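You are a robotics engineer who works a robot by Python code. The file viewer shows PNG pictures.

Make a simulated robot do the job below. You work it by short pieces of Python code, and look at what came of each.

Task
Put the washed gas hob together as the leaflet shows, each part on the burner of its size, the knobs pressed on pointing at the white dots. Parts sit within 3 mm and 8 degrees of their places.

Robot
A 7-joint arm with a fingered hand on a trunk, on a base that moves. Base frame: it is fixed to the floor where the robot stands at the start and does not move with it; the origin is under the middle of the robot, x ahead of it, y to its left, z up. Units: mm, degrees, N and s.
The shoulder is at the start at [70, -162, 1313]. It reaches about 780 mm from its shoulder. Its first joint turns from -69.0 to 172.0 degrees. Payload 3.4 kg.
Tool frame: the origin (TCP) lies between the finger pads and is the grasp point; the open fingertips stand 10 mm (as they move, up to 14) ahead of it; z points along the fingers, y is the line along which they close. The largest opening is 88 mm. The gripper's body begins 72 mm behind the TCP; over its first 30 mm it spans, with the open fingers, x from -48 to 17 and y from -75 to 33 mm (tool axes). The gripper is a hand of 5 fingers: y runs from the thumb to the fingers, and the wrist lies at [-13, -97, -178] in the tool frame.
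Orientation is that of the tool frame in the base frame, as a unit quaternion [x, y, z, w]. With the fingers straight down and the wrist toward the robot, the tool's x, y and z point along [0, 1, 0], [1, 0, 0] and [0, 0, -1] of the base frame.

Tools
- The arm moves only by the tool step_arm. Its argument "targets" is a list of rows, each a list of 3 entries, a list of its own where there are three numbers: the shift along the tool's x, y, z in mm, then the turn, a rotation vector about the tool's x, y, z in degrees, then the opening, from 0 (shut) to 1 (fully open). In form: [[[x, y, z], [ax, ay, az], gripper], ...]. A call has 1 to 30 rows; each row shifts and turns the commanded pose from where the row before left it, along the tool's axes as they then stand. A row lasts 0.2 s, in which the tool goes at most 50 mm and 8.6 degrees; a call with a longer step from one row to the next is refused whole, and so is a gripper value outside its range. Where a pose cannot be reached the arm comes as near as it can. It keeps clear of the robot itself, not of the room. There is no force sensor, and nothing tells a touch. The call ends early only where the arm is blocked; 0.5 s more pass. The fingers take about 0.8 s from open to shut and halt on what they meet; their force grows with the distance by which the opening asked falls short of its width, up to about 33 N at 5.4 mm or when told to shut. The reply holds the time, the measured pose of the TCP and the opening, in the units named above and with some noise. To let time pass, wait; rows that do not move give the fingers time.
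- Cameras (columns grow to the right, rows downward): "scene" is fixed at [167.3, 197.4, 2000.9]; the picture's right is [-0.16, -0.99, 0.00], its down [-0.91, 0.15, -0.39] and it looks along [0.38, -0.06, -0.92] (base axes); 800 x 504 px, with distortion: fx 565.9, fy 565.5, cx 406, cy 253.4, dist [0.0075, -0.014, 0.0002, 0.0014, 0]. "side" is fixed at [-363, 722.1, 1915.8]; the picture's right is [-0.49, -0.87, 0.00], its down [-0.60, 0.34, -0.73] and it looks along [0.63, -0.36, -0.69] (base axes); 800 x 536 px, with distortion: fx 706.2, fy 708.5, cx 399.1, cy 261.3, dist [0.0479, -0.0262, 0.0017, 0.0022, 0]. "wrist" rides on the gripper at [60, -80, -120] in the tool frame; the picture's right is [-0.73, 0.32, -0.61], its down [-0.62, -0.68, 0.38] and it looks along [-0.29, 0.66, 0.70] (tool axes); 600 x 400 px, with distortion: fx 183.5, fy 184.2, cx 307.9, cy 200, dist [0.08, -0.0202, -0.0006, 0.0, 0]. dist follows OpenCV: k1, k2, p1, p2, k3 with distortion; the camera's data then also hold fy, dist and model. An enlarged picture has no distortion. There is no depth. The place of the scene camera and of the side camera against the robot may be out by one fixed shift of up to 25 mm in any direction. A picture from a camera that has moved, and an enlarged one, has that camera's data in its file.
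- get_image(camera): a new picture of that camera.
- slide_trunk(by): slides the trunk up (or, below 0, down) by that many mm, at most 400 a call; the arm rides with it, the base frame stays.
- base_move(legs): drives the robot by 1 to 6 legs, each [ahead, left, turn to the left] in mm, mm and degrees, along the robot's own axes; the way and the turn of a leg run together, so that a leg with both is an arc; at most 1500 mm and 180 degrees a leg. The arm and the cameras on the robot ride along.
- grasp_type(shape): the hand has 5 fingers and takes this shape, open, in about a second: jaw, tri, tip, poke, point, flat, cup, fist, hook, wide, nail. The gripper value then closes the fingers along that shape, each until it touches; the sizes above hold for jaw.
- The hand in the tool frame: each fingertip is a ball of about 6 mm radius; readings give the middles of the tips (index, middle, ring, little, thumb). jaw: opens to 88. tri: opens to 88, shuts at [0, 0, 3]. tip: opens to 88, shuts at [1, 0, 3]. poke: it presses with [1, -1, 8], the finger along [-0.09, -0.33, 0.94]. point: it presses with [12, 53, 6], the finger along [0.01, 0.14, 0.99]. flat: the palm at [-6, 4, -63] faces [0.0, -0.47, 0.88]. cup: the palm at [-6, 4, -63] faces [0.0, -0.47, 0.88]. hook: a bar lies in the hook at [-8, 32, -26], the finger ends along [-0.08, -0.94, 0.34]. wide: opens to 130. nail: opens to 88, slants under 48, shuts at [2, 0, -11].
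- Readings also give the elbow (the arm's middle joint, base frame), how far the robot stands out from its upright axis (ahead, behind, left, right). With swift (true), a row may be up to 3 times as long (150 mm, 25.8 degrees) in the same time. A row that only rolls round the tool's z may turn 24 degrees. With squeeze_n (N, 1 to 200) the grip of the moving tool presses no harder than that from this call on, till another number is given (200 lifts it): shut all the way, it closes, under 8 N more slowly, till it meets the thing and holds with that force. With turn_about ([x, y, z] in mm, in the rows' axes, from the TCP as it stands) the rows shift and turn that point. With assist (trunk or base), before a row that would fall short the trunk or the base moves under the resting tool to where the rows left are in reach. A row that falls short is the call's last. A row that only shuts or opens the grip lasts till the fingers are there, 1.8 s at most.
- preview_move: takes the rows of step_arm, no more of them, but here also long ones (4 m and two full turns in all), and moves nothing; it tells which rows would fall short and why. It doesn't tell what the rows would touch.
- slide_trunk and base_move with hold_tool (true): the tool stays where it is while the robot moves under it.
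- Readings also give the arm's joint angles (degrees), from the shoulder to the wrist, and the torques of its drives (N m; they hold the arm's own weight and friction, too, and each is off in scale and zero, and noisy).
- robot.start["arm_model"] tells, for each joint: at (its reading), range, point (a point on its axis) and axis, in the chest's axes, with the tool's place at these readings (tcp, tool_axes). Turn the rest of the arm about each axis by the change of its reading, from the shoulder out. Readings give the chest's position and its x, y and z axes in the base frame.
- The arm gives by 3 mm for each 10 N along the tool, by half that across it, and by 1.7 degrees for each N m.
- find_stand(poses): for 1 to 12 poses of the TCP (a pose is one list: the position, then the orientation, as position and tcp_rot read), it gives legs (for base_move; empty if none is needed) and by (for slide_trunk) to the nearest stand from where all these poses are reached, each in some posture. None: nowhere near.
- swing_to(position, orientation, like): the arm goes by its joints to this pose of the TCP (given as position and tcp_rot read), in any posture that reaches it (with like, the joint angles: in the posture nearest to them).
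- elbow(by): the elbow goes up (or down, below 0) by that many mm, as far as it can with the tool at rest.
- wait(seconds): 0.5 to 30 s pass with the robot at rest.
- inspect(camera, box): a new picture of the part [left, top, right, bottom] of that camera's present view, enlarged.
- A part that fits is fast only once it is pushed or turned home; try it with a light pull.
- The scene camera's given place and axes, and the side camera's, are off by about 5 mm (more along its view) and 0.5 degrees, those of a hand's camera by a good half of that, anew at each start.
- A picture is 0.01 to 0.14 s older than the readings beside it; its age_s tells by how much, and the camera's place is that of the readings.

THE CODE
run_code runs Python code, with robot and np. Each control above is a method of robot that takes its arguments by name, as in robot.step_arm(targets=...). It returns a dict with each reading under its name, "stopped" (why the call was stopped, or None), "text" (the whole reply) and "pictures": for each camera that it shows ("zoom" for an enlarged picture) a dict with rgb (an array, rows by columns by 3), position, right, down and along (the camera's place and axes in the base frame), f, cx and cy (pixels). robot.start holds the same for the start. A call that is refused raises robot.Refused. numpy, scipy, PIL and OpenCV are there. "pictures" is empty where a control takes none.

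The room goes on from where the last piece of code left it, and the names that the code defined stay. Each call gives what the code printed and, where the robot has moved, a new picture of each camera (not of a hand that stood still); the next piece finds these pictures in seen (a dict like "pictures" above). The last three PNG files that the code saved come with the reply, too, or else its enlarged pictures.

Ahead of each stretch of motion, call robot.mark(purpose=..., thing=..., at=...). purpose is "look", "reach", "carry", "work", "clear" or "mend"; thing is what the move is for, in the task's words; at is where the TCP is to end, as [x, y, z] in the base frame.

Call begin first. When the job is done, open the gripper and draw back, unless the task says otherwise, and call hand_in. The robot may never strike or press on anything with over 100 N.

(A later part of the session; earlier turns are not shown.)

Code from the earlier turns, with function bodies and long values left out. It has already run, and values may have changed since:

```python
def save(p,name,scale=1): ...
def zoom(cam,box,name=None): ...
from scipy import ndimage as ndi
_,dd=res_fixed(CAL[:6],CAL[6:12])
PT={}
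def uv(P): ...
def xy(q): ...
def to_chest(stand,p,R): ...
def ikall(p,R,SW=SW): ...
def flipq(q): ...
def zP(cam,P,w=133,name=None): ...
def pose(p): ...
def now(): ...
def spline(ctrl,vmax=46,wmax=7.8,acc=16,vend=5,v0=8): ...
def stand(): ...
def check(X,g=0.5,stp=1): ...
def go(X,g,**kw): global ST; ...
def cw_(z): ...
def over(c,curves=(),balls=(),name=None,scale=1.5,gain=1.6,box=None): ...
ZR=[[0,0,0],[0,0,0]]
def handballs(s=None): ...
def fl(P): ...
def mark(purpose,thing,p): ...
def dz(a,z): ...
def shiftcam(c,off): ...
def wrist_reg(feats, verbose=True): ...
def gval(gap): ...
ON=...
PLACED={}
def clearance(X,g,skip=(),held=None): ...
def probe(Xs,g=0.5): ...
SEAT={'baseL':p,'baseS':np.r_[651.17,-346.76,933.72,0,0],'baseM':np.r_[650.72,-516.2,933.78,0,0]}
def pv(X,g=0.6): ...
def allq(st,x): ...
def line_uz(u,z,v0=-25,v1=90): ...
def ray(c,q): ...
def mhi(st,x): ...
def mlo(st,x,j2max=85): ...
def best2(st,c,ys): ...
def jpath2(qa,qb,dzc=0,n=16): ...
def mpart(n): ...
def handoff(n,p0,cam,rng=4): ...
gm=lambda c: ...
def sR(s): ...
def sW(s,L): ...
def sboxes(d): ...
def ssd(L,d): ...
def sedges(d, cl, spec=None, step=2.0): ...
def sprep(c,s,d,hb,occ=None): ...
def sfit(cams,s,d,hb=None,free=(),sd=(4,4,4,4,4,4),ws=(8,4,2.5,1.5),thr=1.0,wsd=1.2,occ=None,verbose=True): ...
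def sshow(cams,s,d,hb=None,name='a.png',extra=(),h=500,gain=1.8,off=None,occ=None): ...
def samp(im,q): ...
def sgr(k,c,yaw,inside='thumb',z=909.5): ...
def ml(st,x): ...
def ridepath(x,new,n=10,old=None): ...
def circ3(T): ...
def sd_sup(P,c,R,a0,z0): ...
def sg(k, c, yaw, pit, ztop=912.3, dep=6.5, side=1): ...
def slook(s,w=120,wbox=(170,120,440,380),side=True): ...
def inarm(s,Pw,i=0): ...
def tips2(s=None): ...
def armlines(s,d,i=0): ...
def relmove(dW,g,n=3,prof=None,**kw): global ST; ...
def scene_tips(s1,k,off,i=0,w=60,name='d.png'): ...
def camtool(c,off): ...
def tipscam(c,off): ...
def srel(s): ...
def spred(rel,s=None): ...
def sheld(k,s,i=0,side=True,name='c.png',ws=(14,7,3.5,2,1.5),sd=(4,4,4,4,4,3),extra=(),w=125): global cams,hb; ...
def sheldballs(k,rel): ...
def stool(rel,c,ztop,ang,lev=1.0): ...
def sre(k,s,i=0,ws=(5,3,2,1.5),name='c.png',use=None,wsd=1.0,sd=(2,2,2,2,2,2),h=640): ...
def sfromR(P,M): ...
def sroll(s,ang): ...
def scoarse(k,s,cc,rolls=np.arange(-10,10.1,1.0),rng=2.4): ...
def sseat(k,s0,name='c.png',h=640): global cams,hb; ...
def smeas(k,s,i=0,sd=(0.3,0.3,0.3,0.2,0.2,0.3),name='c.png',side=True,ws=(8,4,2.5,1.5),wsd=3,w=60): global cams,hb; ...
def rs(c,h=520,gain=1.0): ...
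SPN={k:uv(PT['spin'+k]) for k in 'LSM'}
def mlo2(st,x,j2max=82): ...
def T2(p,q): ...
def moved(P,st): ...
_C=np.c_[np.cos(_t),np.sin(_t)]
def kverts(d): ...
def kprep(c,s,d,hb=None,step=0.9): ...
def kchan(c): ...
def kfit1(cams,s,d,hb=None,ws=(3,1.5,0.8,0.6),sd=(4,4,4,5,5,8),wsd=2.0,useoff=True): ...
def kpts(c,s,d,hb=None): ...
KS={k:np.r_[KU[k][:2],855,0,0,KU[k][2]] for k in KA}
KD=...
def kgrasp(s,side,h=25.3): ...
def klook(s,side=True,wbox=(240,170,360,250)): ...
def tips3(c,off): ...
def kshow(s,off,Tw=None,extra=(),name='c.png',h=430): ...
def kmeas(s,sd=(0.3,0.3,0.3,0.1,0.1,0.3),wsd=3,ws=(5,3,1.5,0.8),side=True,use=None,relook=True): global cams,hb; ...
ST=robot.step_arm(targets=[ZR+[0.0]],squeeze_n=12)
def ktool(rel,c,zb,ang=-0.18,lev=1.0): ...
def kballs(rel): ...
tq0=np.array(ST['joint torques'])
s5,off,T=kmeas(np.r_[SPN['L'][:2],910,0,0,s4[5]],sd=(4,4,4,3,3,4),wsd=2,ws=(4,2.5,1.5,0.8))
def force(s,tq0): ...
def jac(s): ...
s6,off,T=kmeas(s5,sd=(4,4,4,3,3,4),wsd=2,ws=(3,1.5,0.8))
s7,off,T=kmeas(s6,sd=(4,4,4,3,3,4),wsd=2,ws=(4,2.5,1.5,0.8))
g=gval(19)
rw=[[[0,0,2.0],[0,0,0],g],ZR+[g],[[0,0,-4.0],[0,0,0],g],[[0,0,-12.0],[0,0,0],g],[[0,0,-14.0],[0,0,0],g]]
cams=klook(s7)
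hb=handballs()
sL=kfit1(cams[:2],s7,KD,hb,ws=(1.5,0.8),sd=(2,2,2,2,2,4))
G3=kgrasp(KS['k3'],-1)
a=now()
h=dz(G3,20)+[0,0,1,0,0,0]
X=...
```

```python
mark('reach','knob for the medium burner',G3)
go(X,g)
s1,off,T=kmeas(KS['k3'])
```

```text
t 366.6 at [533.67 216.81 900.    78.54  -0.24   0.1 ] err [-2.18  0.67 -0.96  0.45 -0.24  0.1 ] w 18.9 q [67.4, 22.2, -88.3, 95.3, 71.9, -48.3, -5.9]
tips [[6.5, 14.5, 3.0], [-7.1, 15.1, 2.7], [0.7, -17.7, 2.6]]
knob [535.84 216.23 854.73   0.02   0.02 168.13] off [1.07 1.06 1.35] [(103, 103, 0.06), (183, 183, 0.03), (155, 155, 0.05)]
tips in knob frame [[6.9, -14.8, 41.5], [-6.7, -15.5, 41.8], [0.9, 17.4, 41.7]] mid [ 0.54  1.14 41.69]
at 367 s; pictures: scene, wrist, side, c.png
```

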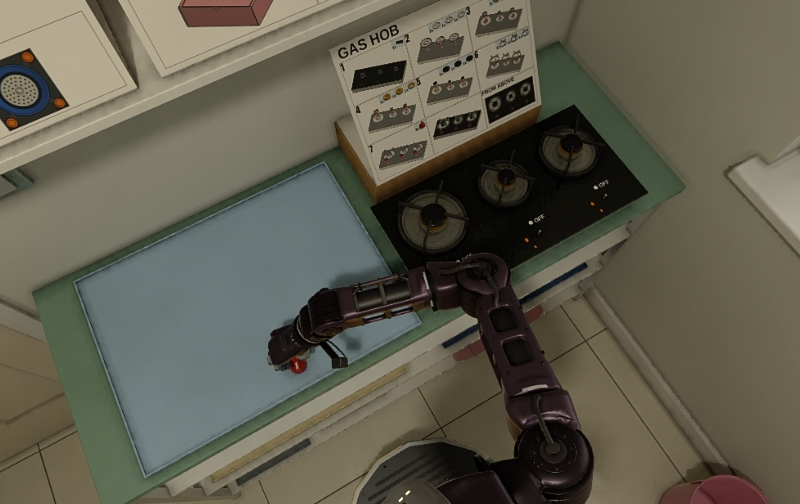

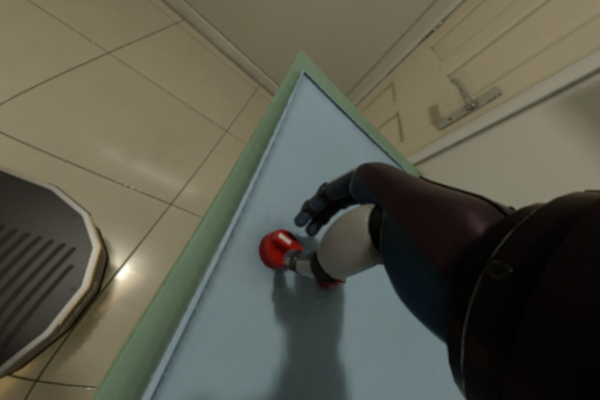

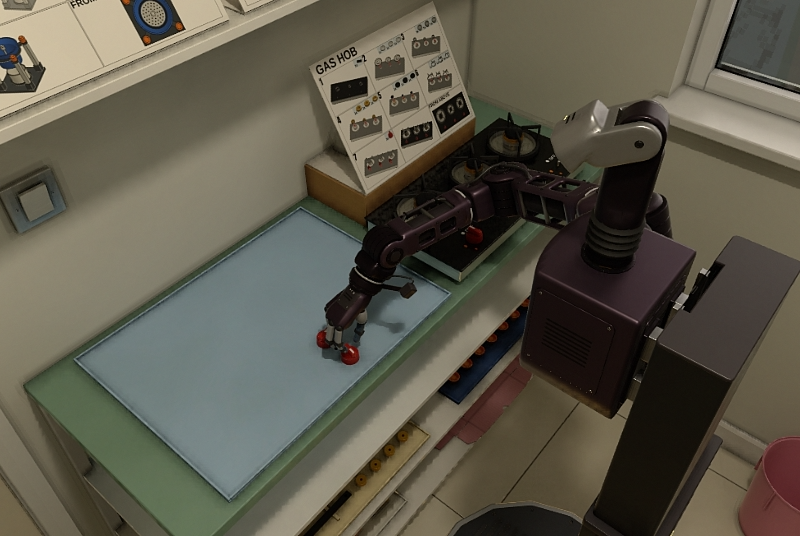

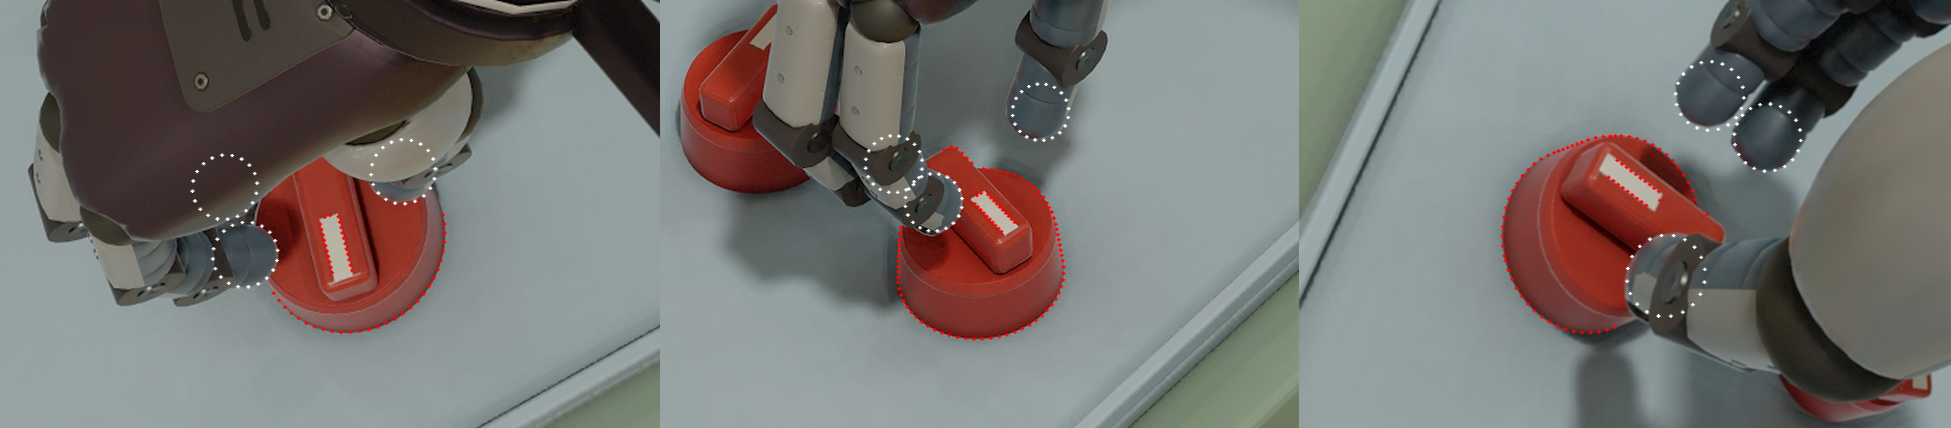

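```python
mid=((T[0]+T[1])/2+T[2])/2
relmove(sR(s1)@(np.array([0,0.6,22.7])-mid),g,prof=[(0.7,0.25),(1,0.6),(1,0.88),(1,1)])
s1,off,T=kmeas(KS['k3'])
```

```text
t 367.6 [535.68 217.34 881.    78.54  -0.24   0.1 ] w 18.9 None [[6.5, 14.5, 3.0], [0.7, -17.7, 2.6]]
knob [535.84 216.24 854.74   0.02   0.02 168.18] off [-0.56 -0.2   0.47] [(95, 95, 0.06), (160, 160, 0.03), (123, 123, 0.04)]
tips in knob frame [[6.3, -15.7, 23.3], [-7.3, -16.3, 23.5], [0.3, 16.5, 23.5]] mid [-0.09  0.25 23.45]
at 368 s; pictures: scene, wrist, side, c.png
```

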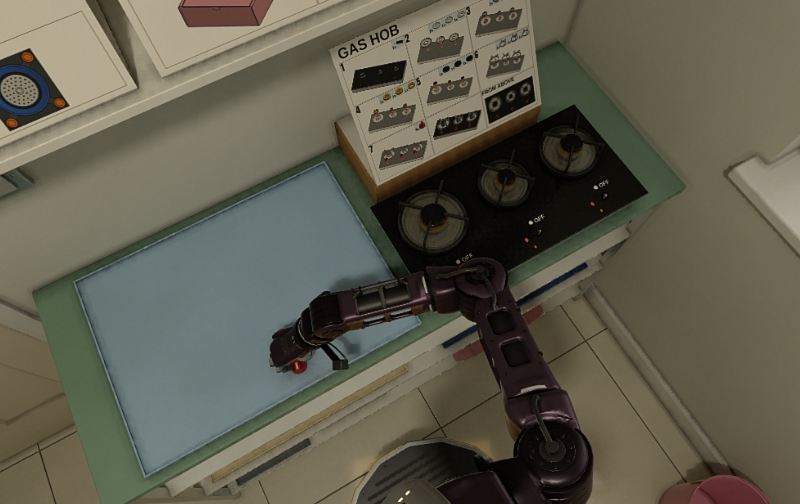

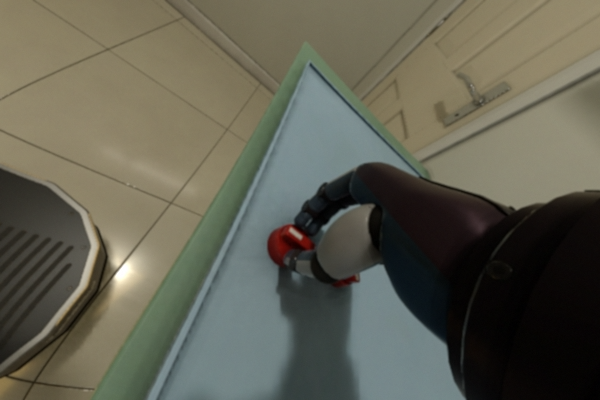

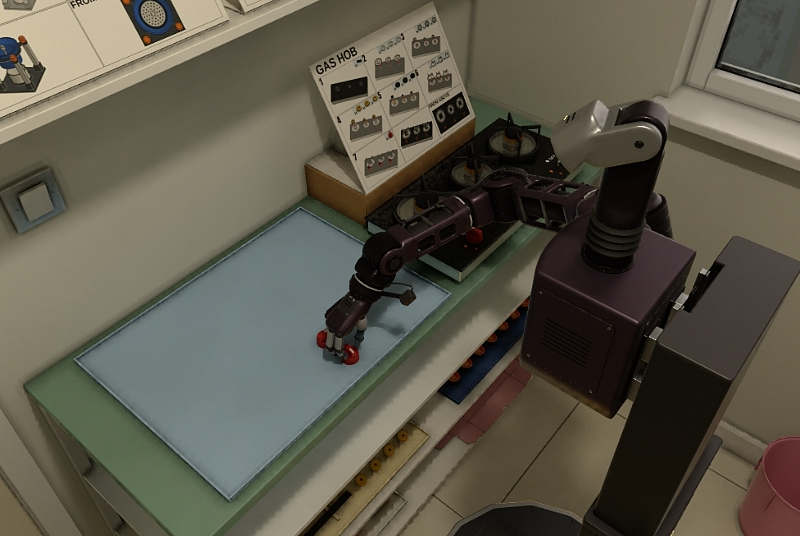

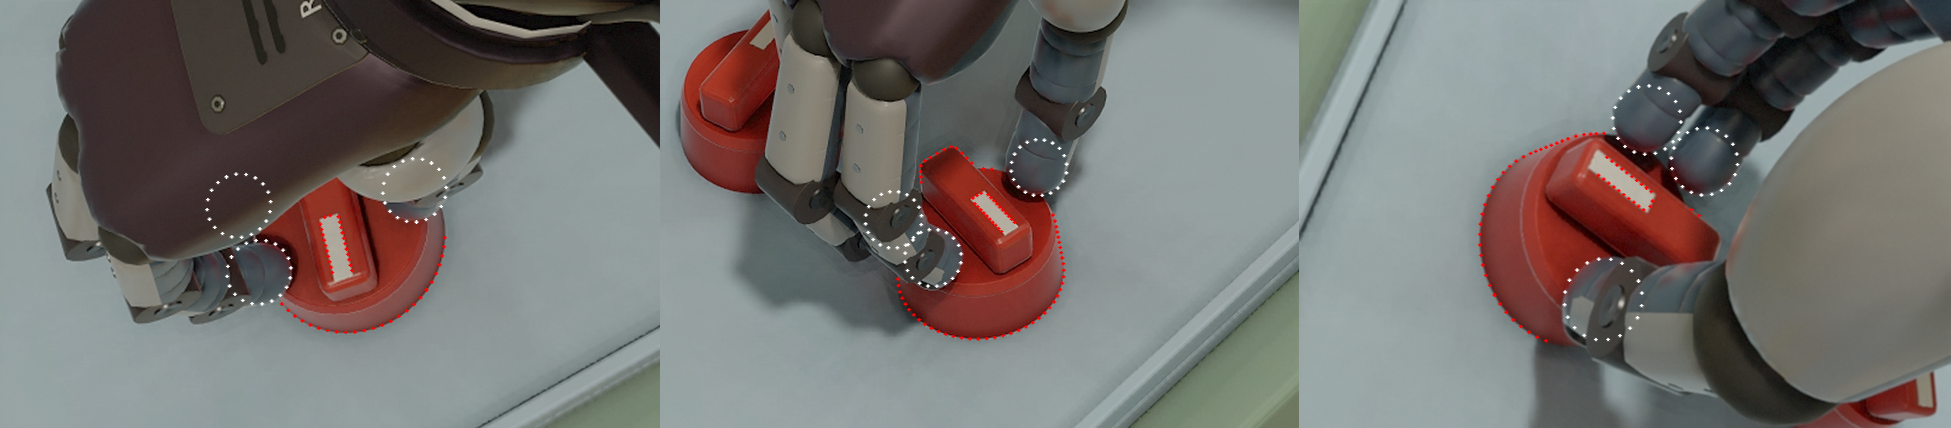

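```python
ST=robot.step_arm(targets=[ZR+[0.0]],squeeze_n=12); print(ST['time'],ST['gripper_width'],ST['fingertips'],now())
s2,off,T=kmeas(s1,sd=(2,2,1,2,2,3),ws=(2,1.2,0.8)); W2=(cams[-1],off.copy(),s2.copy())
rel=srel(s2); print(rel[0]); a=now(); h=ktool(rel,SPN['M'],928); print(h)
X=spline([a,dz(a,30),np.r_[a[0],a[1]-50,965,a[3]-8,a[4:]],np.r_[528,-40,1005,40,0,0],np.r_[522,-250,1010,-20,0,0],np.r_[h[0],h[1]+80,1000,h[3]+14,h[4:]],np.r_[h[0],h[1]+3,h[2]+22,h[3:]],h],vmax=44,wmax=8.2,acc=10,vend=3.5,v0=5)
check(X,0); clearance(X,0.1,skip=('k3',),held=kballs(rel)); print(np.round(X)); print([mlo(stand(),x) for x in X[::3]])
for dy in (0,-10,-20):
    print(dy,probe([np.vstack([X,dz(h,-15),h+[0,0,-28,dy,0,0]])],0))
```

```text
368.8 5.5 [[7.2, 9.3, 2.8], [-6.8, 8.2, 3.5], [-21.6, -5.7, -48.2], [-30.9, -6.3, -53.4], [0.3, -9.0, 1.7]] [535.83 217.17 881.3   78.54  -0.24   0.1 ]
knob [535.52 215.86 854.99  -0.26   0.46 166.12] off [-0.84 -0.43  1.31] [(69, 69, 0.06), (149, 150, 0.04), (110, 110, 0.03)]
tips in knob frame [[6.9, -10.6, 22.7], [-7.1, -10.0, 22.1], [-0.7, 7.4, 23.6]] mid [-0.43 -1.43 23.01]
[ 0.   -1.46 26.31]
[ 519.29 -517.3   954.32  -87.76   -0.59   -0.31]
rows 27 margins [41, 41, 39, 37, 34, 29, 24, 21, 19, 17, 17, 17, 18, 19, 19, 16, 14, 12, 10, 7, 6, 4, 3, 4, 5, 6, 8, 9]
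every row is in reach
clear [((8, 27.0), 'spinM'), ((20, 27.0), 'hob'), ((27, 0.0), 'k2')]
[[ 536.  217.  881.   79.   -0.    0.]
 [ 536.  216.  891.   78.   -0.    0.]
 [ 536.  209.  909.   77.   -0.    0.]
 [ 536.  191.  931.   74.   -0.    0.]
 [ 535.  158.  952.   69.   -0.    0.]
 [ 534.  118.  968.   63.   -0.    0.]
 [ 532.   76.  980.   57.   -0.    0.]
 [ 531.   33.  989.   50.   -0.    0.]
 [ 529.   -9.  995.   42.   -0.    0.]
 [ 528.  -48. 1000.   34.   -0.    0.]
 [ 527.  -82. 1003.   25.   -0.    0.]
 [ 526. -115. 1005.   17.   -0.    0.]
 [ 525. -146. 1006.    9.   -0.   -0.]
 [ 524. -175. 1007.    1.   -0.   -0.]
 [ 524. -204. 1008.   -7.   -0.   -0.]
 [ 523. -232. 1008.  -15.   -0.   -0.]
 [ 522. -261. 1007.  -23.   -0.   -0.]
 [ 522. -289. 1007.  -31.   -0.   -0.]
 [ 521. -317. 1005.  -39.   -0.   -0.]
 [ 521. -346. 1004.  -47.   -0.   -0.]
 [ 520. -376. 1002.  -55.   -0.   -0.]
 [ 520. -406.  998.  -64.   -0.   -0.]
 [ 520. -437.  994.  -71.   -1.   -0.]
 [ 519. -464.  988.  -77.   -1.   -0.]
 [ 519. -488.  981.  -83.   -1.   -0.]
 [ 519. -506.  971.  -86.   -1.   -0.]
 [ 519. -515.  961.  -88.   -1.   -0.]
 [ 519. -517.  954.  -88.   -1.   -0.]]
[(43, [76, 21, -103, 93, 78, -35, -4]), (41, [81, 28, -101, 103, 76, -40, 5]), (24, [73, 50, -83, 119, 69, -54, 15]), (17, [53, 68, -57, 126, 65, -62, 24]), (18, [38, 79, -41, 126, 59, -62, 39]), (22, [-30, 94, 19, 121, 55, -57, 62]), (32, [-19, 112, -8, 112, 55, -46, 90]), (30, [-30, 114, -3, 95, 64, -50, 98]), (15, [106, 77, -127, 70, 61, -66, 88]), (19, [94, 72, -121, 57, 66, -61, 87])]
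0 every row is in reach
-10 every row is in reach
-20 every row is in reach
at 369 s; pictures: scene, wrist, side, c.png
```

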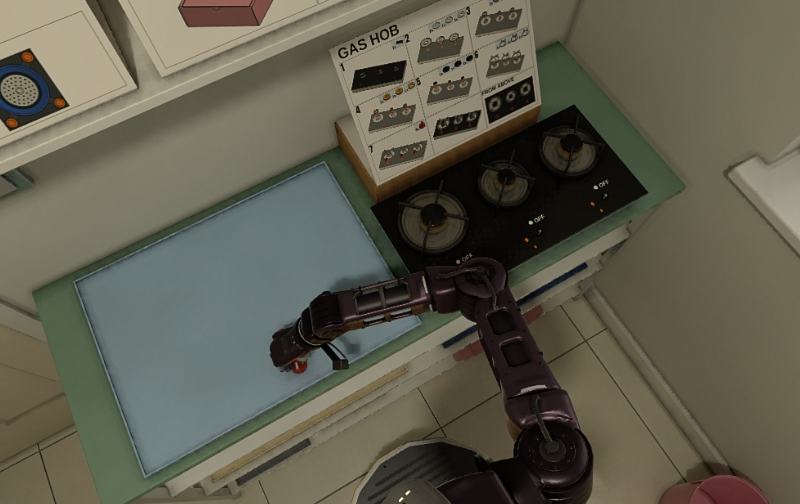

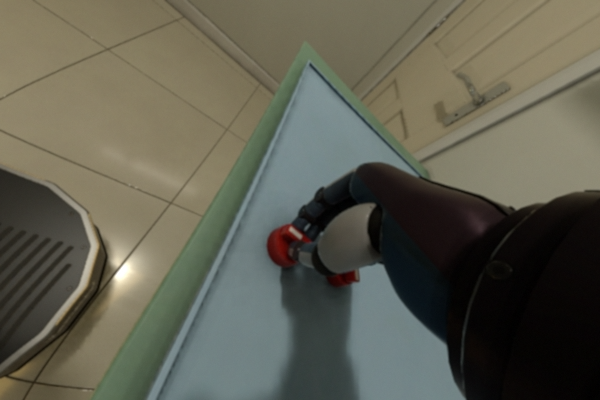

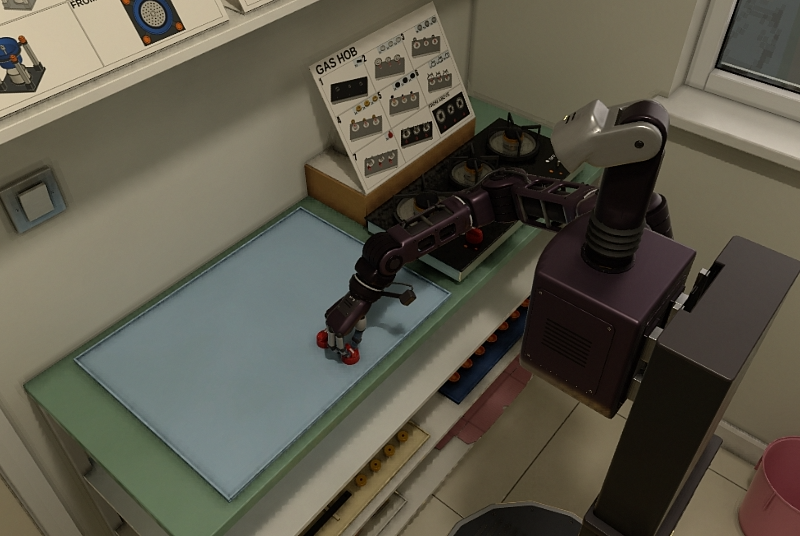

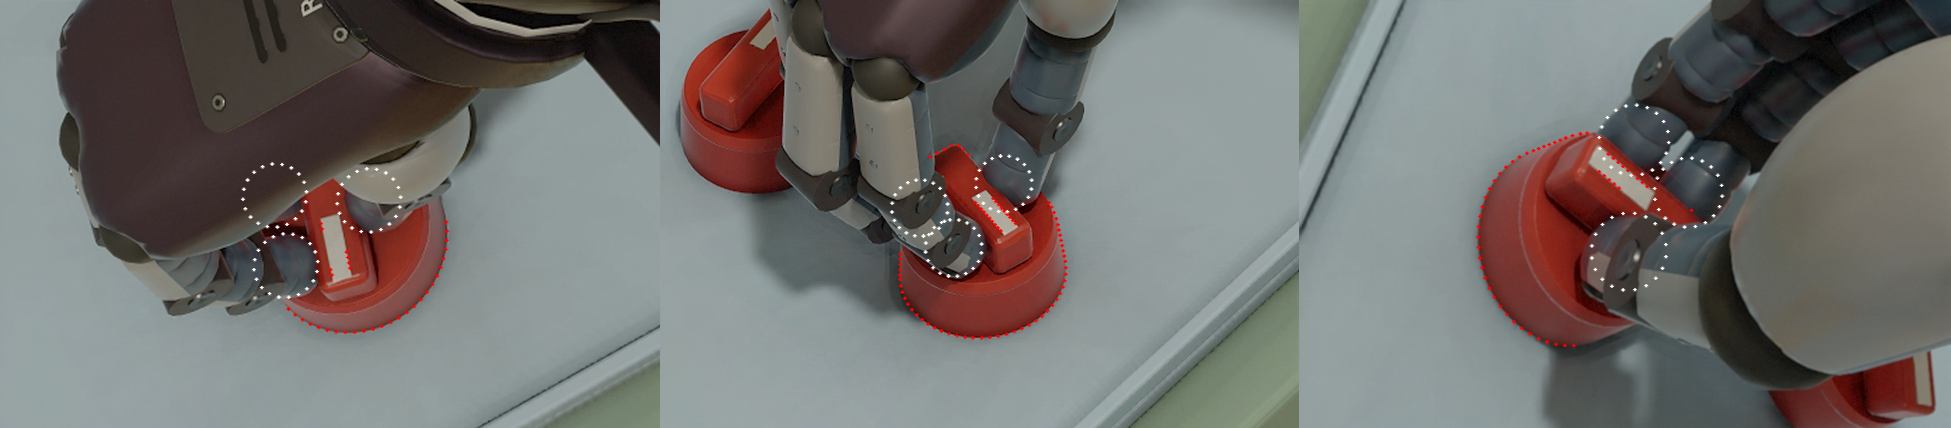

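```python
def qsw(x,sw=90,st=None):
    pc,Rc=to_chest(st or stand(),*pose(x)); o=ikall(pc,Rc,np.radians([float(sw)]))
    return None if o is None else np.round(flipq(o[0])[0]).astype(int).tolist()
X=spline([a,dz(a,30),np.r_[a[0]+8,a[1]-40,965,a[3]-6,a[4:]],np.r_[620,40,1018,40,0,0],np.r_[660,-170,1028,0,0,0],np.r_[615,-400,1024,-48,0,0],np.r_[h[0]+8,h[1]+14,1008,h[3]+6,h[4:]],np.r_[h[0],h[1]+1,h[2]+20,h[3:]],h],vmax=44,wmax=8.2,acc=10,vend=3.5,v0=5)
check(X,0); clearance(X,0.1,skip=('k3',),held=kballs(rel))
for x in X[::2]: print(np.round(x[:4]),qsw(x),qsw(x,100))
for dy in (0,-10,-20):
    print(dy,probe([np.vstack([X,dz(h,-15),h+[0,0,-28,dy,0,0]])],0))
```

```text
rows 27 margins [41, 41, 39, 37, 35, 33, 31, 29, 28, 27, 26, 25, 23, 22, 21, 19, 18, 17, 15, 13, 11, 10, 8, 7, 6, 7, 8, 9]
every row is in reach
clear [((8, 27.0), 'spinM'), ((20, 27.0), 'hob'), ((27, 0.0), 'k2'), ((29, 19.0), 'psupS')]
[536. 217. 881.  79.] [72, 22, -98, 93, 76, -39, -5] [79, 20, -108, 93, 79, -31, -2]
[537. 211. 909.  78.] [75, 24, -97, 97, 76, -42, -3] [82, 22, -107, 97, 80, -34, 0]
[552. 170. 957.  70.] [79, 31, -94, 104, 76, -46, 5] [88, 30, -105, 104, 79, -38, 8]
[585. 100. 992.  54.] [83, 41, -91, 106, 74, -50, 15] [92, 40, -104, 106, 77, -41, 18]
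[ 614.   27. 1011.   39.] [84, 49, -89, 106, 72, -52, 23] [96, 48, -105, 106, 75, -44, 26]
[ 635.  -52. 1021.   23.] [85, 57, -89, 103, 69, -55, 30] [98, 56, -106, 103, 73, -47, 34]
[ 645. -133. 1025.    7.] [85, 63, -88, 99, 66, -57, 37] [100, 62, -108, 99, 70, -50, 41]
[ 644. -212. 1026.   -9.] [85, 67, -87, 95, 63, -60, 44] [102, 66, -110, 95, 67, -52, 48]
[ 634. -289. 1025.  -25.] [83, 71, -85, 89, 60, -62, 51] [103, 70, -111, 89, 65, -56, 55]
[ 615. -360. 1023.  -41.] [82, 74, -84, 82, 57, -66, 57] [102, 73, -112, 82, 63, -59, 61]
[ 587. -422. 1018.  -57.] [79, 75, -81, 76, 55, -69, 65] [101, 75, -110, 76, 61, -64, 68]
[ 553. -473. 1009.  -72.] [74, 76, -76, 69, 52, -73, 72] [96, 76, -106, 69, 59, -68, 76]
[ 527. -505.  990.  -83.] [67, 75, -71, 63, 50, -74, 77] [86, 76, -98, 63, 57, -70, 81]
[ 519. -517.  961.  -88.] [60, 73, -65, 57, 48, -72, 80] [75, 74, -89, 57, 55, -68, 83]
0 every row is in reach
-10 every row is in reach
-20 every row is in reach
at 369 s; pictures: scene, wrist, side
```

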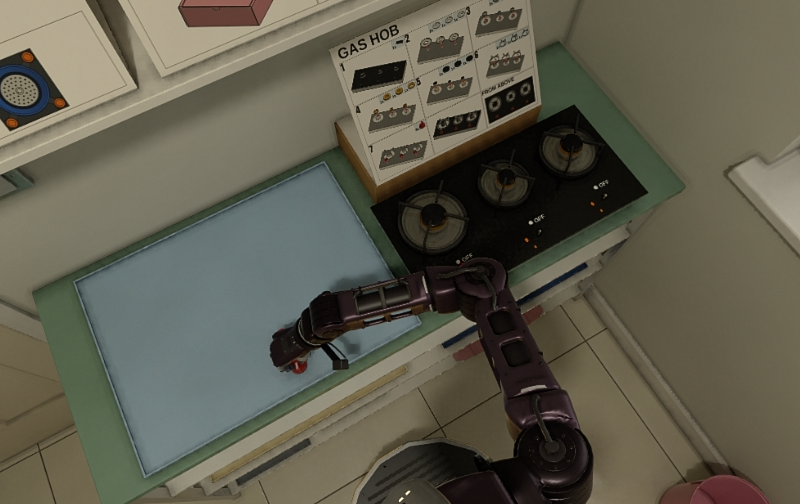

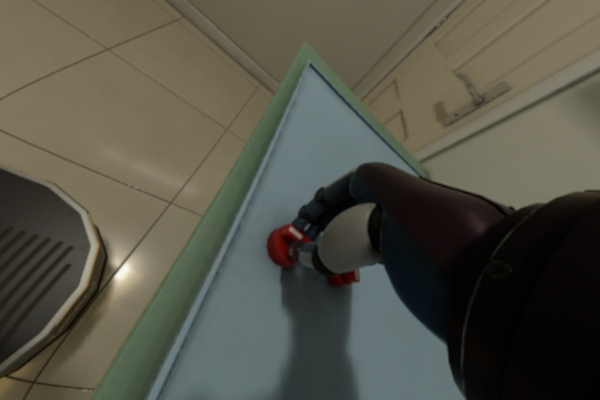

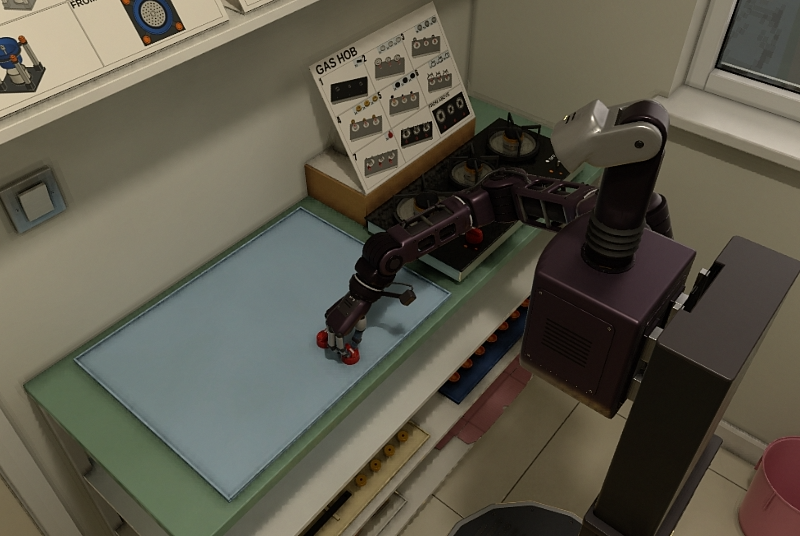

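```python
mark('carry','knob for the medium burner',dz(h,-18))
go(X,0,squeeze_n=12); print(ST['joint torques'],stand())
pp=spred(rel); print(pp); cams=klook(pp); hb=handballs(); kshow(pp,np.zeros(3),extra=[np.array([dd[k] for k in ('dR','oR1','oR2')])])
```

```text
t 374.6 at [ 516.52 -519.28  958.    -87.79   -0.61   -0.47] err [-2.77 -1.98  3.68 -0.03 -0.02 -0.17] w 5.8 q [70.3, 74.5, -81.5, 59.3, 52.4, -70.4, 83.2]
tips [[7.2, 9.3, 2.8], [-7.8, 7.9, 2.9], [1.7, -8.9, 2.1]]
[6.99, 4.32, 3.75, -0.39, -0.52, 0.11, 0.08] (np.float64(84.12177616947851), np.float64(125.18357230120957), np.float64(0.3703861723772164), np.float64(1221.6))
[ 516.26 -518.11  931.68   -0.03    0.17   -0.21]
at 375 s; pictures: scene, wrist, side, c.png
```

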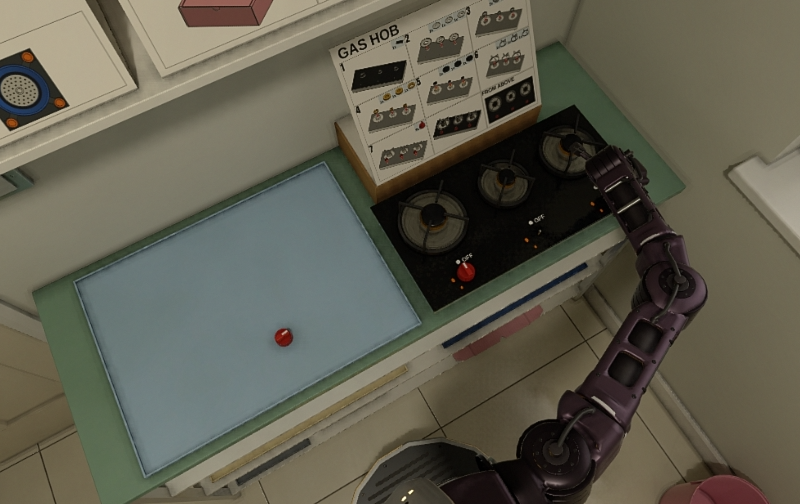

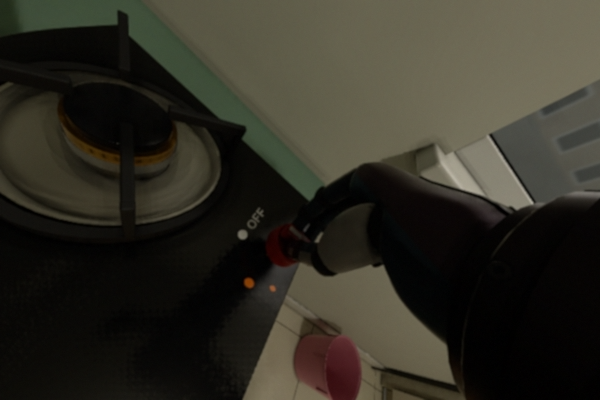

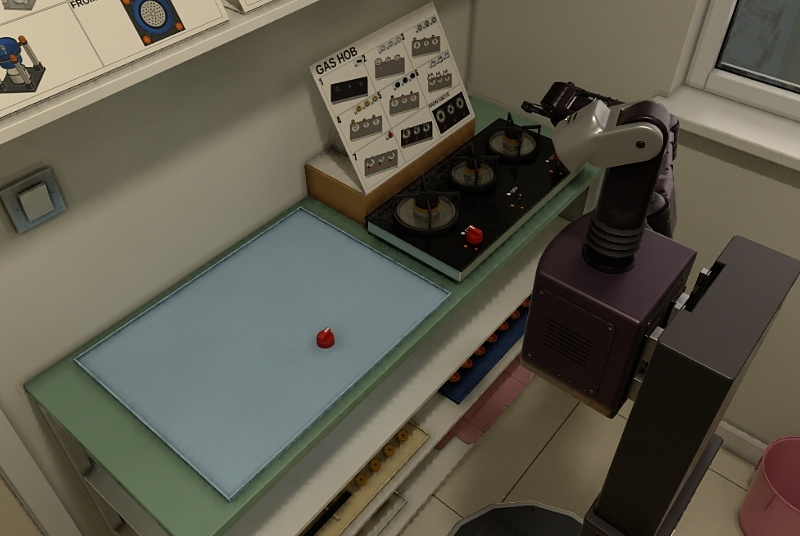

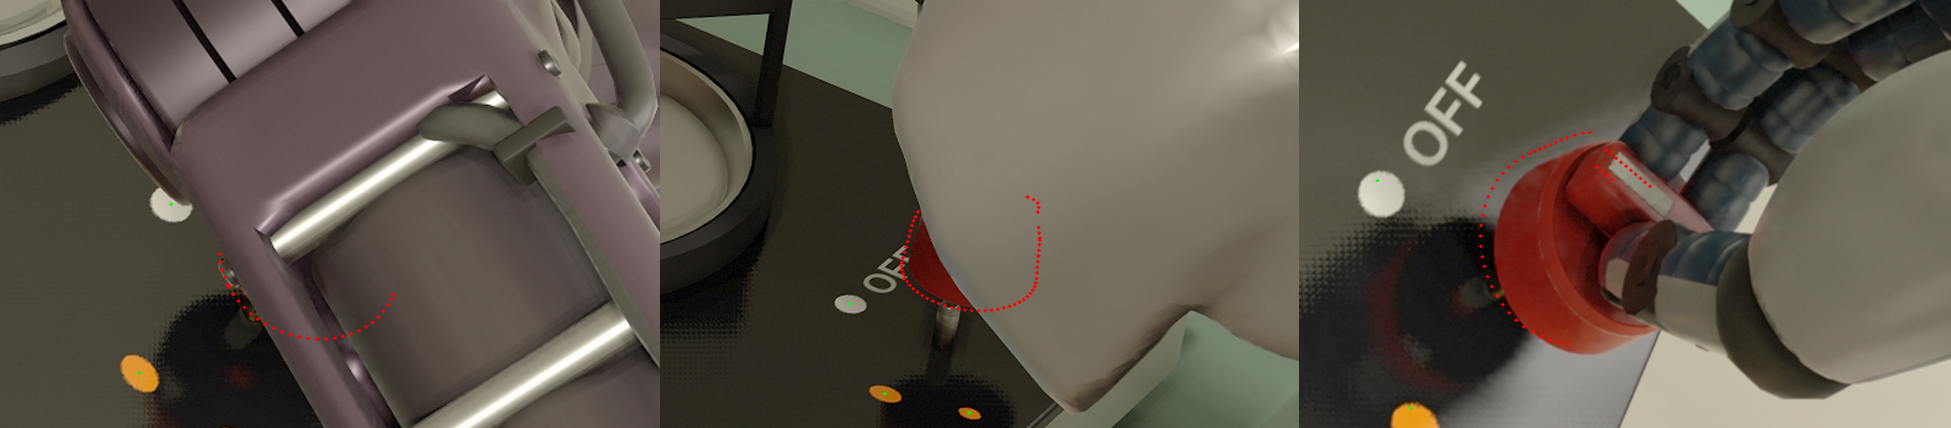

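```python
offM=wrist_reg([dd['dR'],dd['oR1'],dd['oR2']])
cw=cw_(zoom('wrist',[236,206,336,272])); cwr=shiftcam(cw,offM)
s0=pp.copy(); s0[:3]-=offM
best=[]
for ta in (-12,-6,0,6,12):
    for tb in (-8,0,8):
        s_=s0+[0,0,0,ta,tb,0]; top=sW(s0,[0,0,22])[0]; s_[:3]=uv(top-sR(s_)@[0,0,22])
        r=kfit1([cwr],s_,KD,hb,ws=(3,1.5,0.8),sd=(5,5,5,15,15,6),wsd=0.001); best.append((kfit1.info[0][2],kfit1.info,r))
for b_ in sorted(best,key=lambda b:b[0])[:6]: print(b_)
sw_=sorted(best,key=lambda b:b[0])[0][2]
c0=W2[0]
save(np.hstack([over(cwr,[kpts(cwr,sw_,KD,hb)[::2],np.array([dd['dR'],dd['oR1'],dd['oR2']]),np.array([PT['spinM']-[0,0,z] for z in range(0,14,2)])],scale=1.65,gain=2.2)[:660],over(c0,[],scale=660/c0['rgb'].shape[0]+0.002,gain=1.6)[:660]])[:,:1990],'a.png')
```

```text
wrist reg [-1.92  2.66  1.89] [ 0.07  0.77 -0.28 -0.32  0.05 -0.54]
(0.03, [(86, 101, 0.03)], array([ 515.47, -520.11,  931.65,   -1.55,    1.19,    0.13]))
(0.03, [(87, 100, 0.03)], array([ 515.47, -520.09,  931.7 ,   -1.58,    1.46,    0.03]))
(0.03, [(92, 93, 0.03)], array([ 515.5 , -519.95,  931.17,    1.32,    0.32,   -3.12]))
(0.04, [(81, 101, 0.04)], array([ 515.43, -520.18,  931.56,   -1.81,    1.52,   -0.75]))
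(0.04, [(101, 101, 0.04)], array([ 515.58, -519.94,  931.31,    0.84,   -0.04,   -3.53]))
(0.04, [(96, 96, 0.04)], array([ 515.61, -519.83,  931.5 ,    1.03,   -0.03,   -2.97]))
Traceback (most recent call last):
  File "code246", line 12, in <module>
    save(np.hstack([over(cwr,[kpts(cwr,sw_,KD,hb)[::2],np.array([dd['dR'],dd['oR1'],dd['oR2']]),np.array([PT['spinM']-[0,0,z] for z in range(0,14,2)])],scale=1.65,gain=2.2)[:660],over(c0,[],scale=660/c0['rgb'].shape[0]+0.002,gain=1.6)[:660]])[:,:1990],'a.png')
         ~~~~~~~~~^^^^^^^^^^^^^^^^^^^^^^^^^^^^^^^^^^^^^^^^^^^^^^^^^^^^^^^^^^^^^^^^^^^^^^^^^^^^^^^^^^^^^^^^^^^^^^^^^^^^^^^^^^^^^^^^^^^^^^^^^^^^^^^^^^^^^^^^^^^^^^^^^^^^^^^^^^^^^^^^^^^^^^^^^^^^^^^^^^^^^^^^^^^^^^^^^^^^^^^^^^^^^^^^^^^^^^^^^^^^^^^^
ValueError: all the input array dimensions except for the concatenation axis must match exactly, but along dimension 0, the array at index 0 has size 653 and the array at index 1 has size 660
at 375 s; pictures: 1027_zoom.png, 1028_zoom.png, 1029_zoom.png
```

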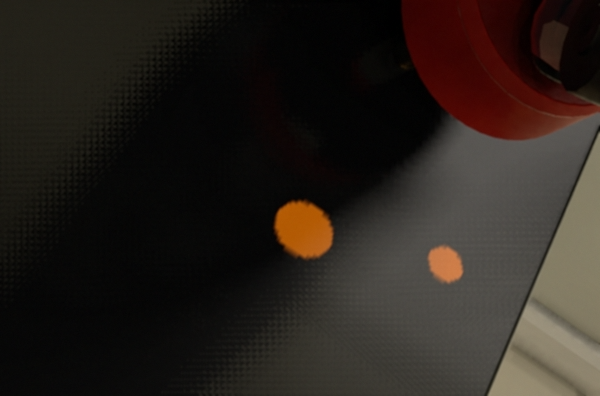

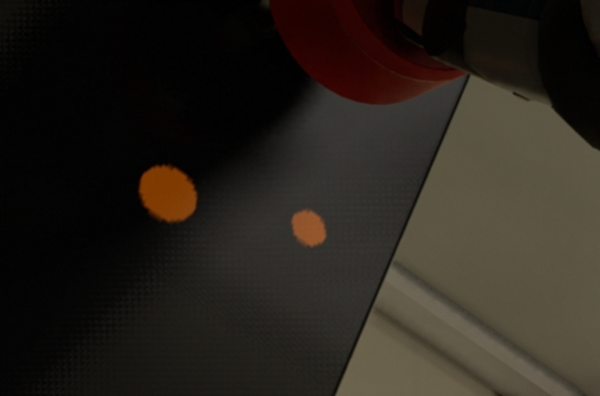

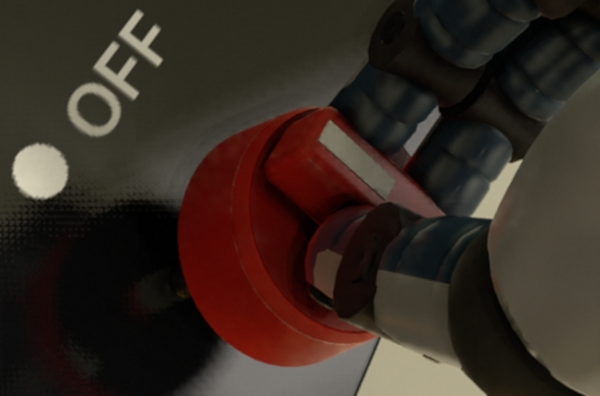

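```python
def kinner(s,d=None):
    d=d or KD; V=kverts(d)[0][-4:]; t=np.linspace(0,1,12)[:,None]
    return [sW(s,np.c_[_C*d['r1'],np.full(96,d['z1'])]),sW(s,np.vstack([V[i]*(1-t)+V[(i+1)%4]*t for i in range(4)]))]
for b_ in best: print(b_[1],b_[2])
sA=best[7][2]; sB=sorted(best,key=lambda b:-b[1][0][0])[0][2]
save(np.hstack([over(cwr,[kpts(cwr,s_,KD,hb)[::2]]+kinner(s_),scale=2.4,gain=2.2,box=(140,70,500,390)) for s_ in (sw_,sB)]),'a.png')
```

```text
[(81, 101, 0.04)] [ 515.43 -520.18  931.56   -1.81    1.52   -0.75]
[(67, 82, 0.09)] [ 515.9  -519.64  934.9    -9.26    6.85    0.37]
[(93, 93, 0.05)] [ 515.6  -519.81  931.58    0.9     0.18   -3.27]
[(101, 101, 0.04)] [ 515.58 -519.94  931.31    0.84   -0.04   -3.53]
[(96, 96, 0.04)] [ 515.61 -519.83  931.5     1.03   -0.03   -2.97]
[(98, 98, 0.05)] [ 515.57 -519.9   931.33    1.07   -0.13   -3.09]
[(86, 101, 0.03)] [ 515.47 -520.11  931.65   -1.55    1.19    0.13]
[(98, 98, 0.04)] [ 515.58 -519.87  931.43    0.98    0.03   -3.15]
[(106, 110, 0.05)] [ 515.55 -519.96  931.29    0.72   -0.09   -3.8 ]
[(87, 100, 0.03)] [ 515.47 -520.09  931.7    -1.58    1.46    0.03]
[(98, 98, 0.04)] [ 515.57 -519.9   931.31    1.05   -0.01   -3.16]
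[(101, 102, 0.04)] [ 515.53 -519.92  931.41    0.95    0.67   -3.61]
[(92, 93, 0.03)] [ 515.5  -519.95  931.17    1.32    0.32   -3.12]
[(83, 106, 0.04)] [ 515.57 -519.84  931.6     0.63    0.63   -4.22]
[(102, 117, 0.05)] [ 515.59 -519.73  931.89    0.93    1.67   -4.17]
at 375 s; pictures: a.png
```

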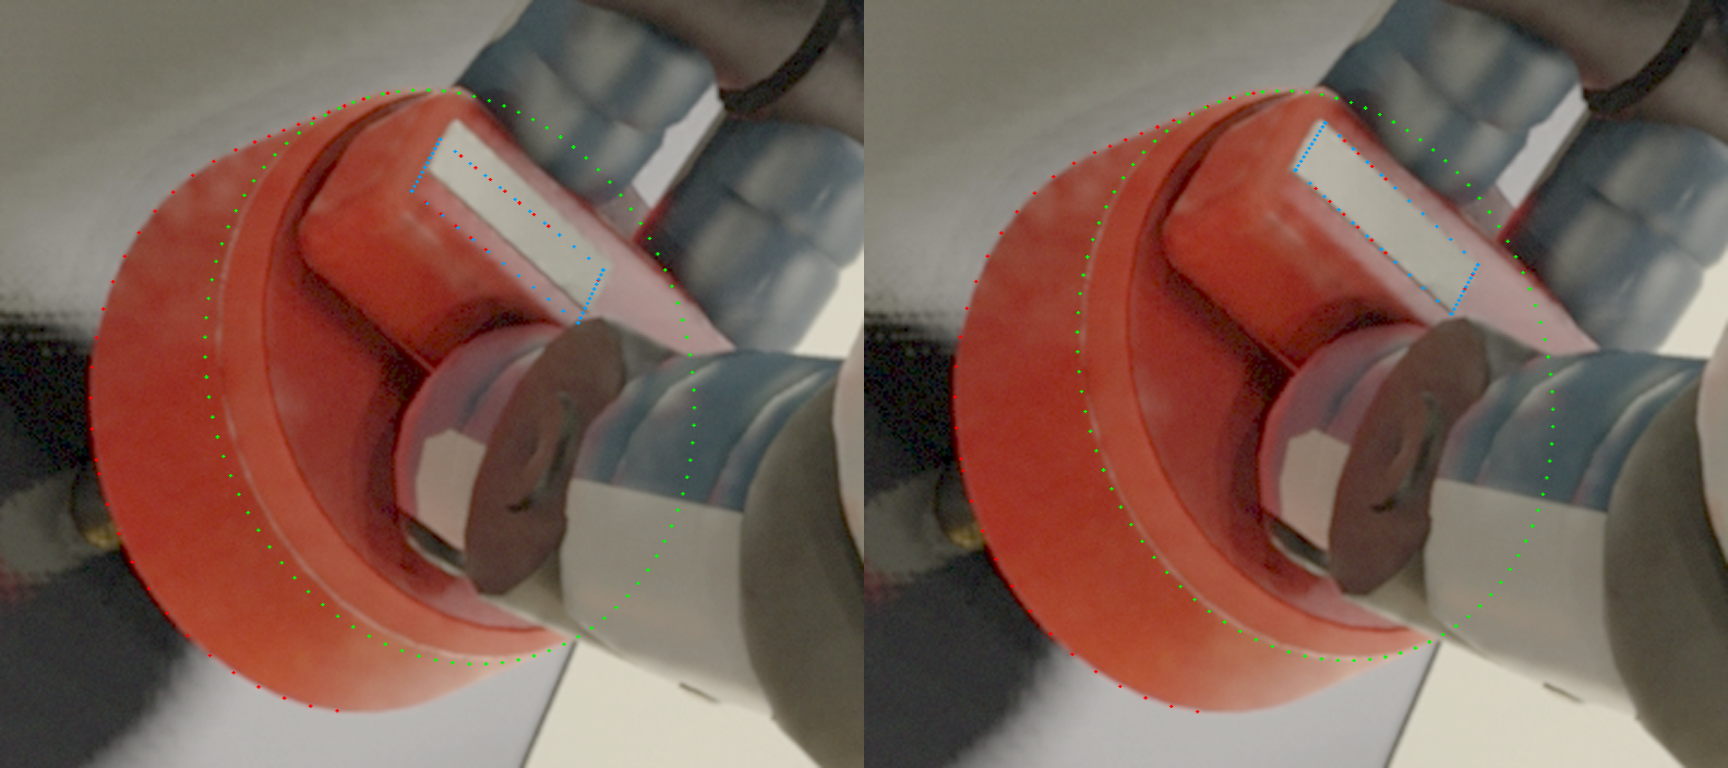

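```python
sB=np.median([b_[2] for b_ in best if b_[2][5]<-2.5],0); print('wrist only',sB)
hb_=hb
r=kfit1([shiftcam(W2[0],W2[1])],W2[2],KD,None,ws=(1.0,0.7),sd=(5,5,5,15,15,6),wsd=0.001); print('at pick, wrist only',r,'joint',W2[2],kfit1.info)
cs2=zP('side',xy([517,-518,935]),66)
a_,b_,f_,n_,p_,j_=kprep(cs2,sB,KD,None); ch=kchan(cs2); ppm=cs2['f']/np.linalg.norm(xy(sB[:3])-cs2['position']); t=np.arange(-12,12.1,0.25); Q=p_[:,None]+n_[:,None]*t[None,:,None]
gg=lambda I,o:ndi.map_coordinates(I,[(Q+n_[:,None]*o)[...,1],(Q+n_[:,None]*o)[...,0]],order=1,mode='nearest')
R_=gg(ch[0],-1.2)-gg(ch[0],1.2); i=R_.argmax(1); outg=gg(ch[1],4)[np.arange(len(i)),i]; ok=(R_.max(1)>4)&(outg<45)&(j_==0)
print(ok.sum(),np.round(np.c_[n_[ok],t[i][ok]/ppm][::2],2).tolist())
print('off spindle',sB[:2]-SPN['M'][:2])
over(cs2,[kpts(cs2,sB,KD)],name='a.png',scale=3,gain=2.2,box=(280,180,520,400))
```

```text
wrist only [ 515.57 -519.9   931.41    0.95    0.03   -3.27]
at pick, wrist only [535.7  216.01 854.65  -0.21  -0.04 165.06] joint [535.52 215.86 854.99  -0.26   0.46 166.12] [(151, 205, 0.05)]
48 [[-0.12, 0.99, -0.15], [-0.19, 0.98, -0.26], [-0.26, 0.97, -0.31], [-0.33, 0.94, -0.36], [-0.37, 0.93, -0.36], [-0.44, 0.9, -0.41], [-0.48, 0.88, -0.41], [-0.57, 0.82, -0.46], [-0.61, 0.79, -0.46], [-0.7, 0.71, -0.46], [-0.75, 0.66, -0.41], [-0.84, 0.54, -0.51], [-0.89, 0.46, -0.46], [-0.96, 0.28, -0.46], [-0.99, 0.17, -0.46], [-1.0, -0.06, -0.31], [-0.96, -0.28, -0.26], [-0.96, -0.28, -0.21], [-0.96, -0.28, -0.21], [-0.96, -0.28, -0.26], [-0.96, -0.28, -0.26], [-0.96, -0.28, -0.15], [-0.96, -0.3, -0.26], [-0.91, -0.41, -0.1]]
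off spindle [-3.53 -3.78]
at 375 s; pictures: a.png
```

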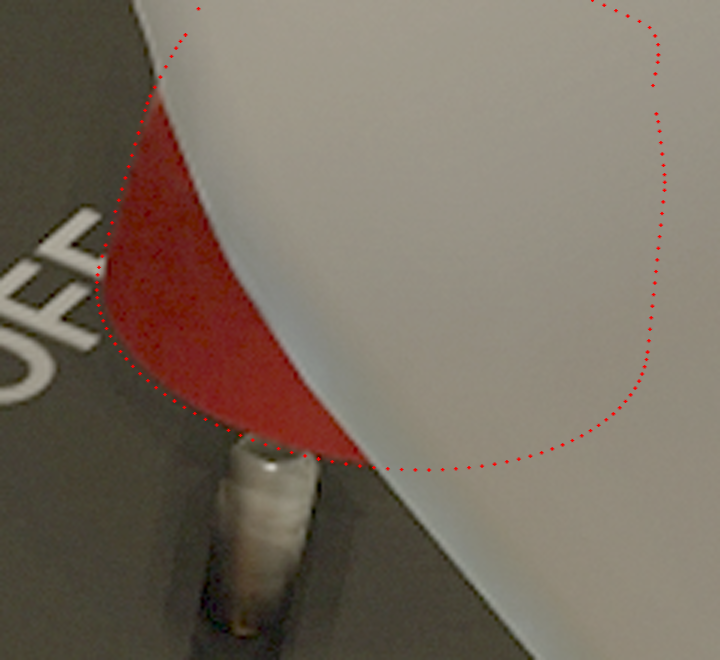

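```python
a=now(); dl=np.array([3.6,4.0,0,2.1,0,0]); DZ=-14.0
X=np.array([a]+[a+dl*fl_+[0,0,DZ*fz,0,0,0] for fl_,fz in [(0.6,0.13),(1,0.36),(1,0.6),(1,0.84),(1,1)]])
print(pv(np.vstack([X,dz(X[-1],-20)]),0))
go(X,0,squeeze_n=12); tq0=np.array(ST['joint torques']); print(tq0)
def kwrist(s0,dots,name='a.png',prior=(5,5,5,4,4,4)):
    global hb,cwr
    o=wrist_reg([dd[k] for k in dots]); hb=handballs(); cwr=shiftcam(cw_(zoom('wrist',[236,206,336,272])),o); rs_=[]
    for ta,tb in ((0,0),(2,0),(0,-2),(2,-2)):
        r=kfit1([cwr],s0+[0,0,0,ta,tb,0],KD,hb,ws=(3,1.5,0.8),sd=prior,wsd=0.001); rs_.append(r); print(r,kfit1.info)
    r=np.median(rs_,0); cs2=zP('side',xy(r[:3]+[0,0,10]),66)
    save(np.hstack([over(cwr,[kpts(cwr,r,KD,hb)[::2]]+kinner(r),scale=1.65,gain=2.2)[:640],over(cs2,[kpts(cs2,r,KD)[::2]],scale=2.5,gain=2.2,box=(220,140,580,400))[:640]]),name); return r
s4=kwrist(sB+[3.6,4,DZ,0,0,2.1],('dR','oR1','oR2')); print('off spindle',s4[:2]-SPN['M'][:2])
```

```text
every row is in reach
t 376.0 at [ 519.86 -515.52  943.9   -85.68   -0.92   -0.09] err [-0.26 -0.24 -0.1   0.01 -0.31  0.39] w 3.9 q [68.1, 74.2, -81.8, 60.0, 52.3, -67.5, 83.8]
tips [[7.8, 7.8, 3.3], [-7.7, 7.4, 3.4], [-0.5, -9.2, 2.1]]
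[ 6.83  4.45  3.92 -0.59 -0.43  0.12  0.1 ]
wrist reg [-2.37  3.48  1.02] [-0.38  0.87 -0.25 -0.69  0.52 -0.26]
[ 518.93 -515.28  916.69    1.04   -0.35    0.97] [(93, 93, 0.02)]
[ 518.93 -515.28  916.69    1.08   -0.38    1.06] [(92, 92, 0.02)]
[ 518.93 -515.29  916.68    1.06   -0.39    1.03] [(91, 91, 0.02)]
[ 518.94 -515.29  916.66    1.12   -0.45    1.19] [(92, 92, 0.02)]
off spindle [-0.17  0.83]
at 376 s; pictures: scene, wrist, side, a.png
```

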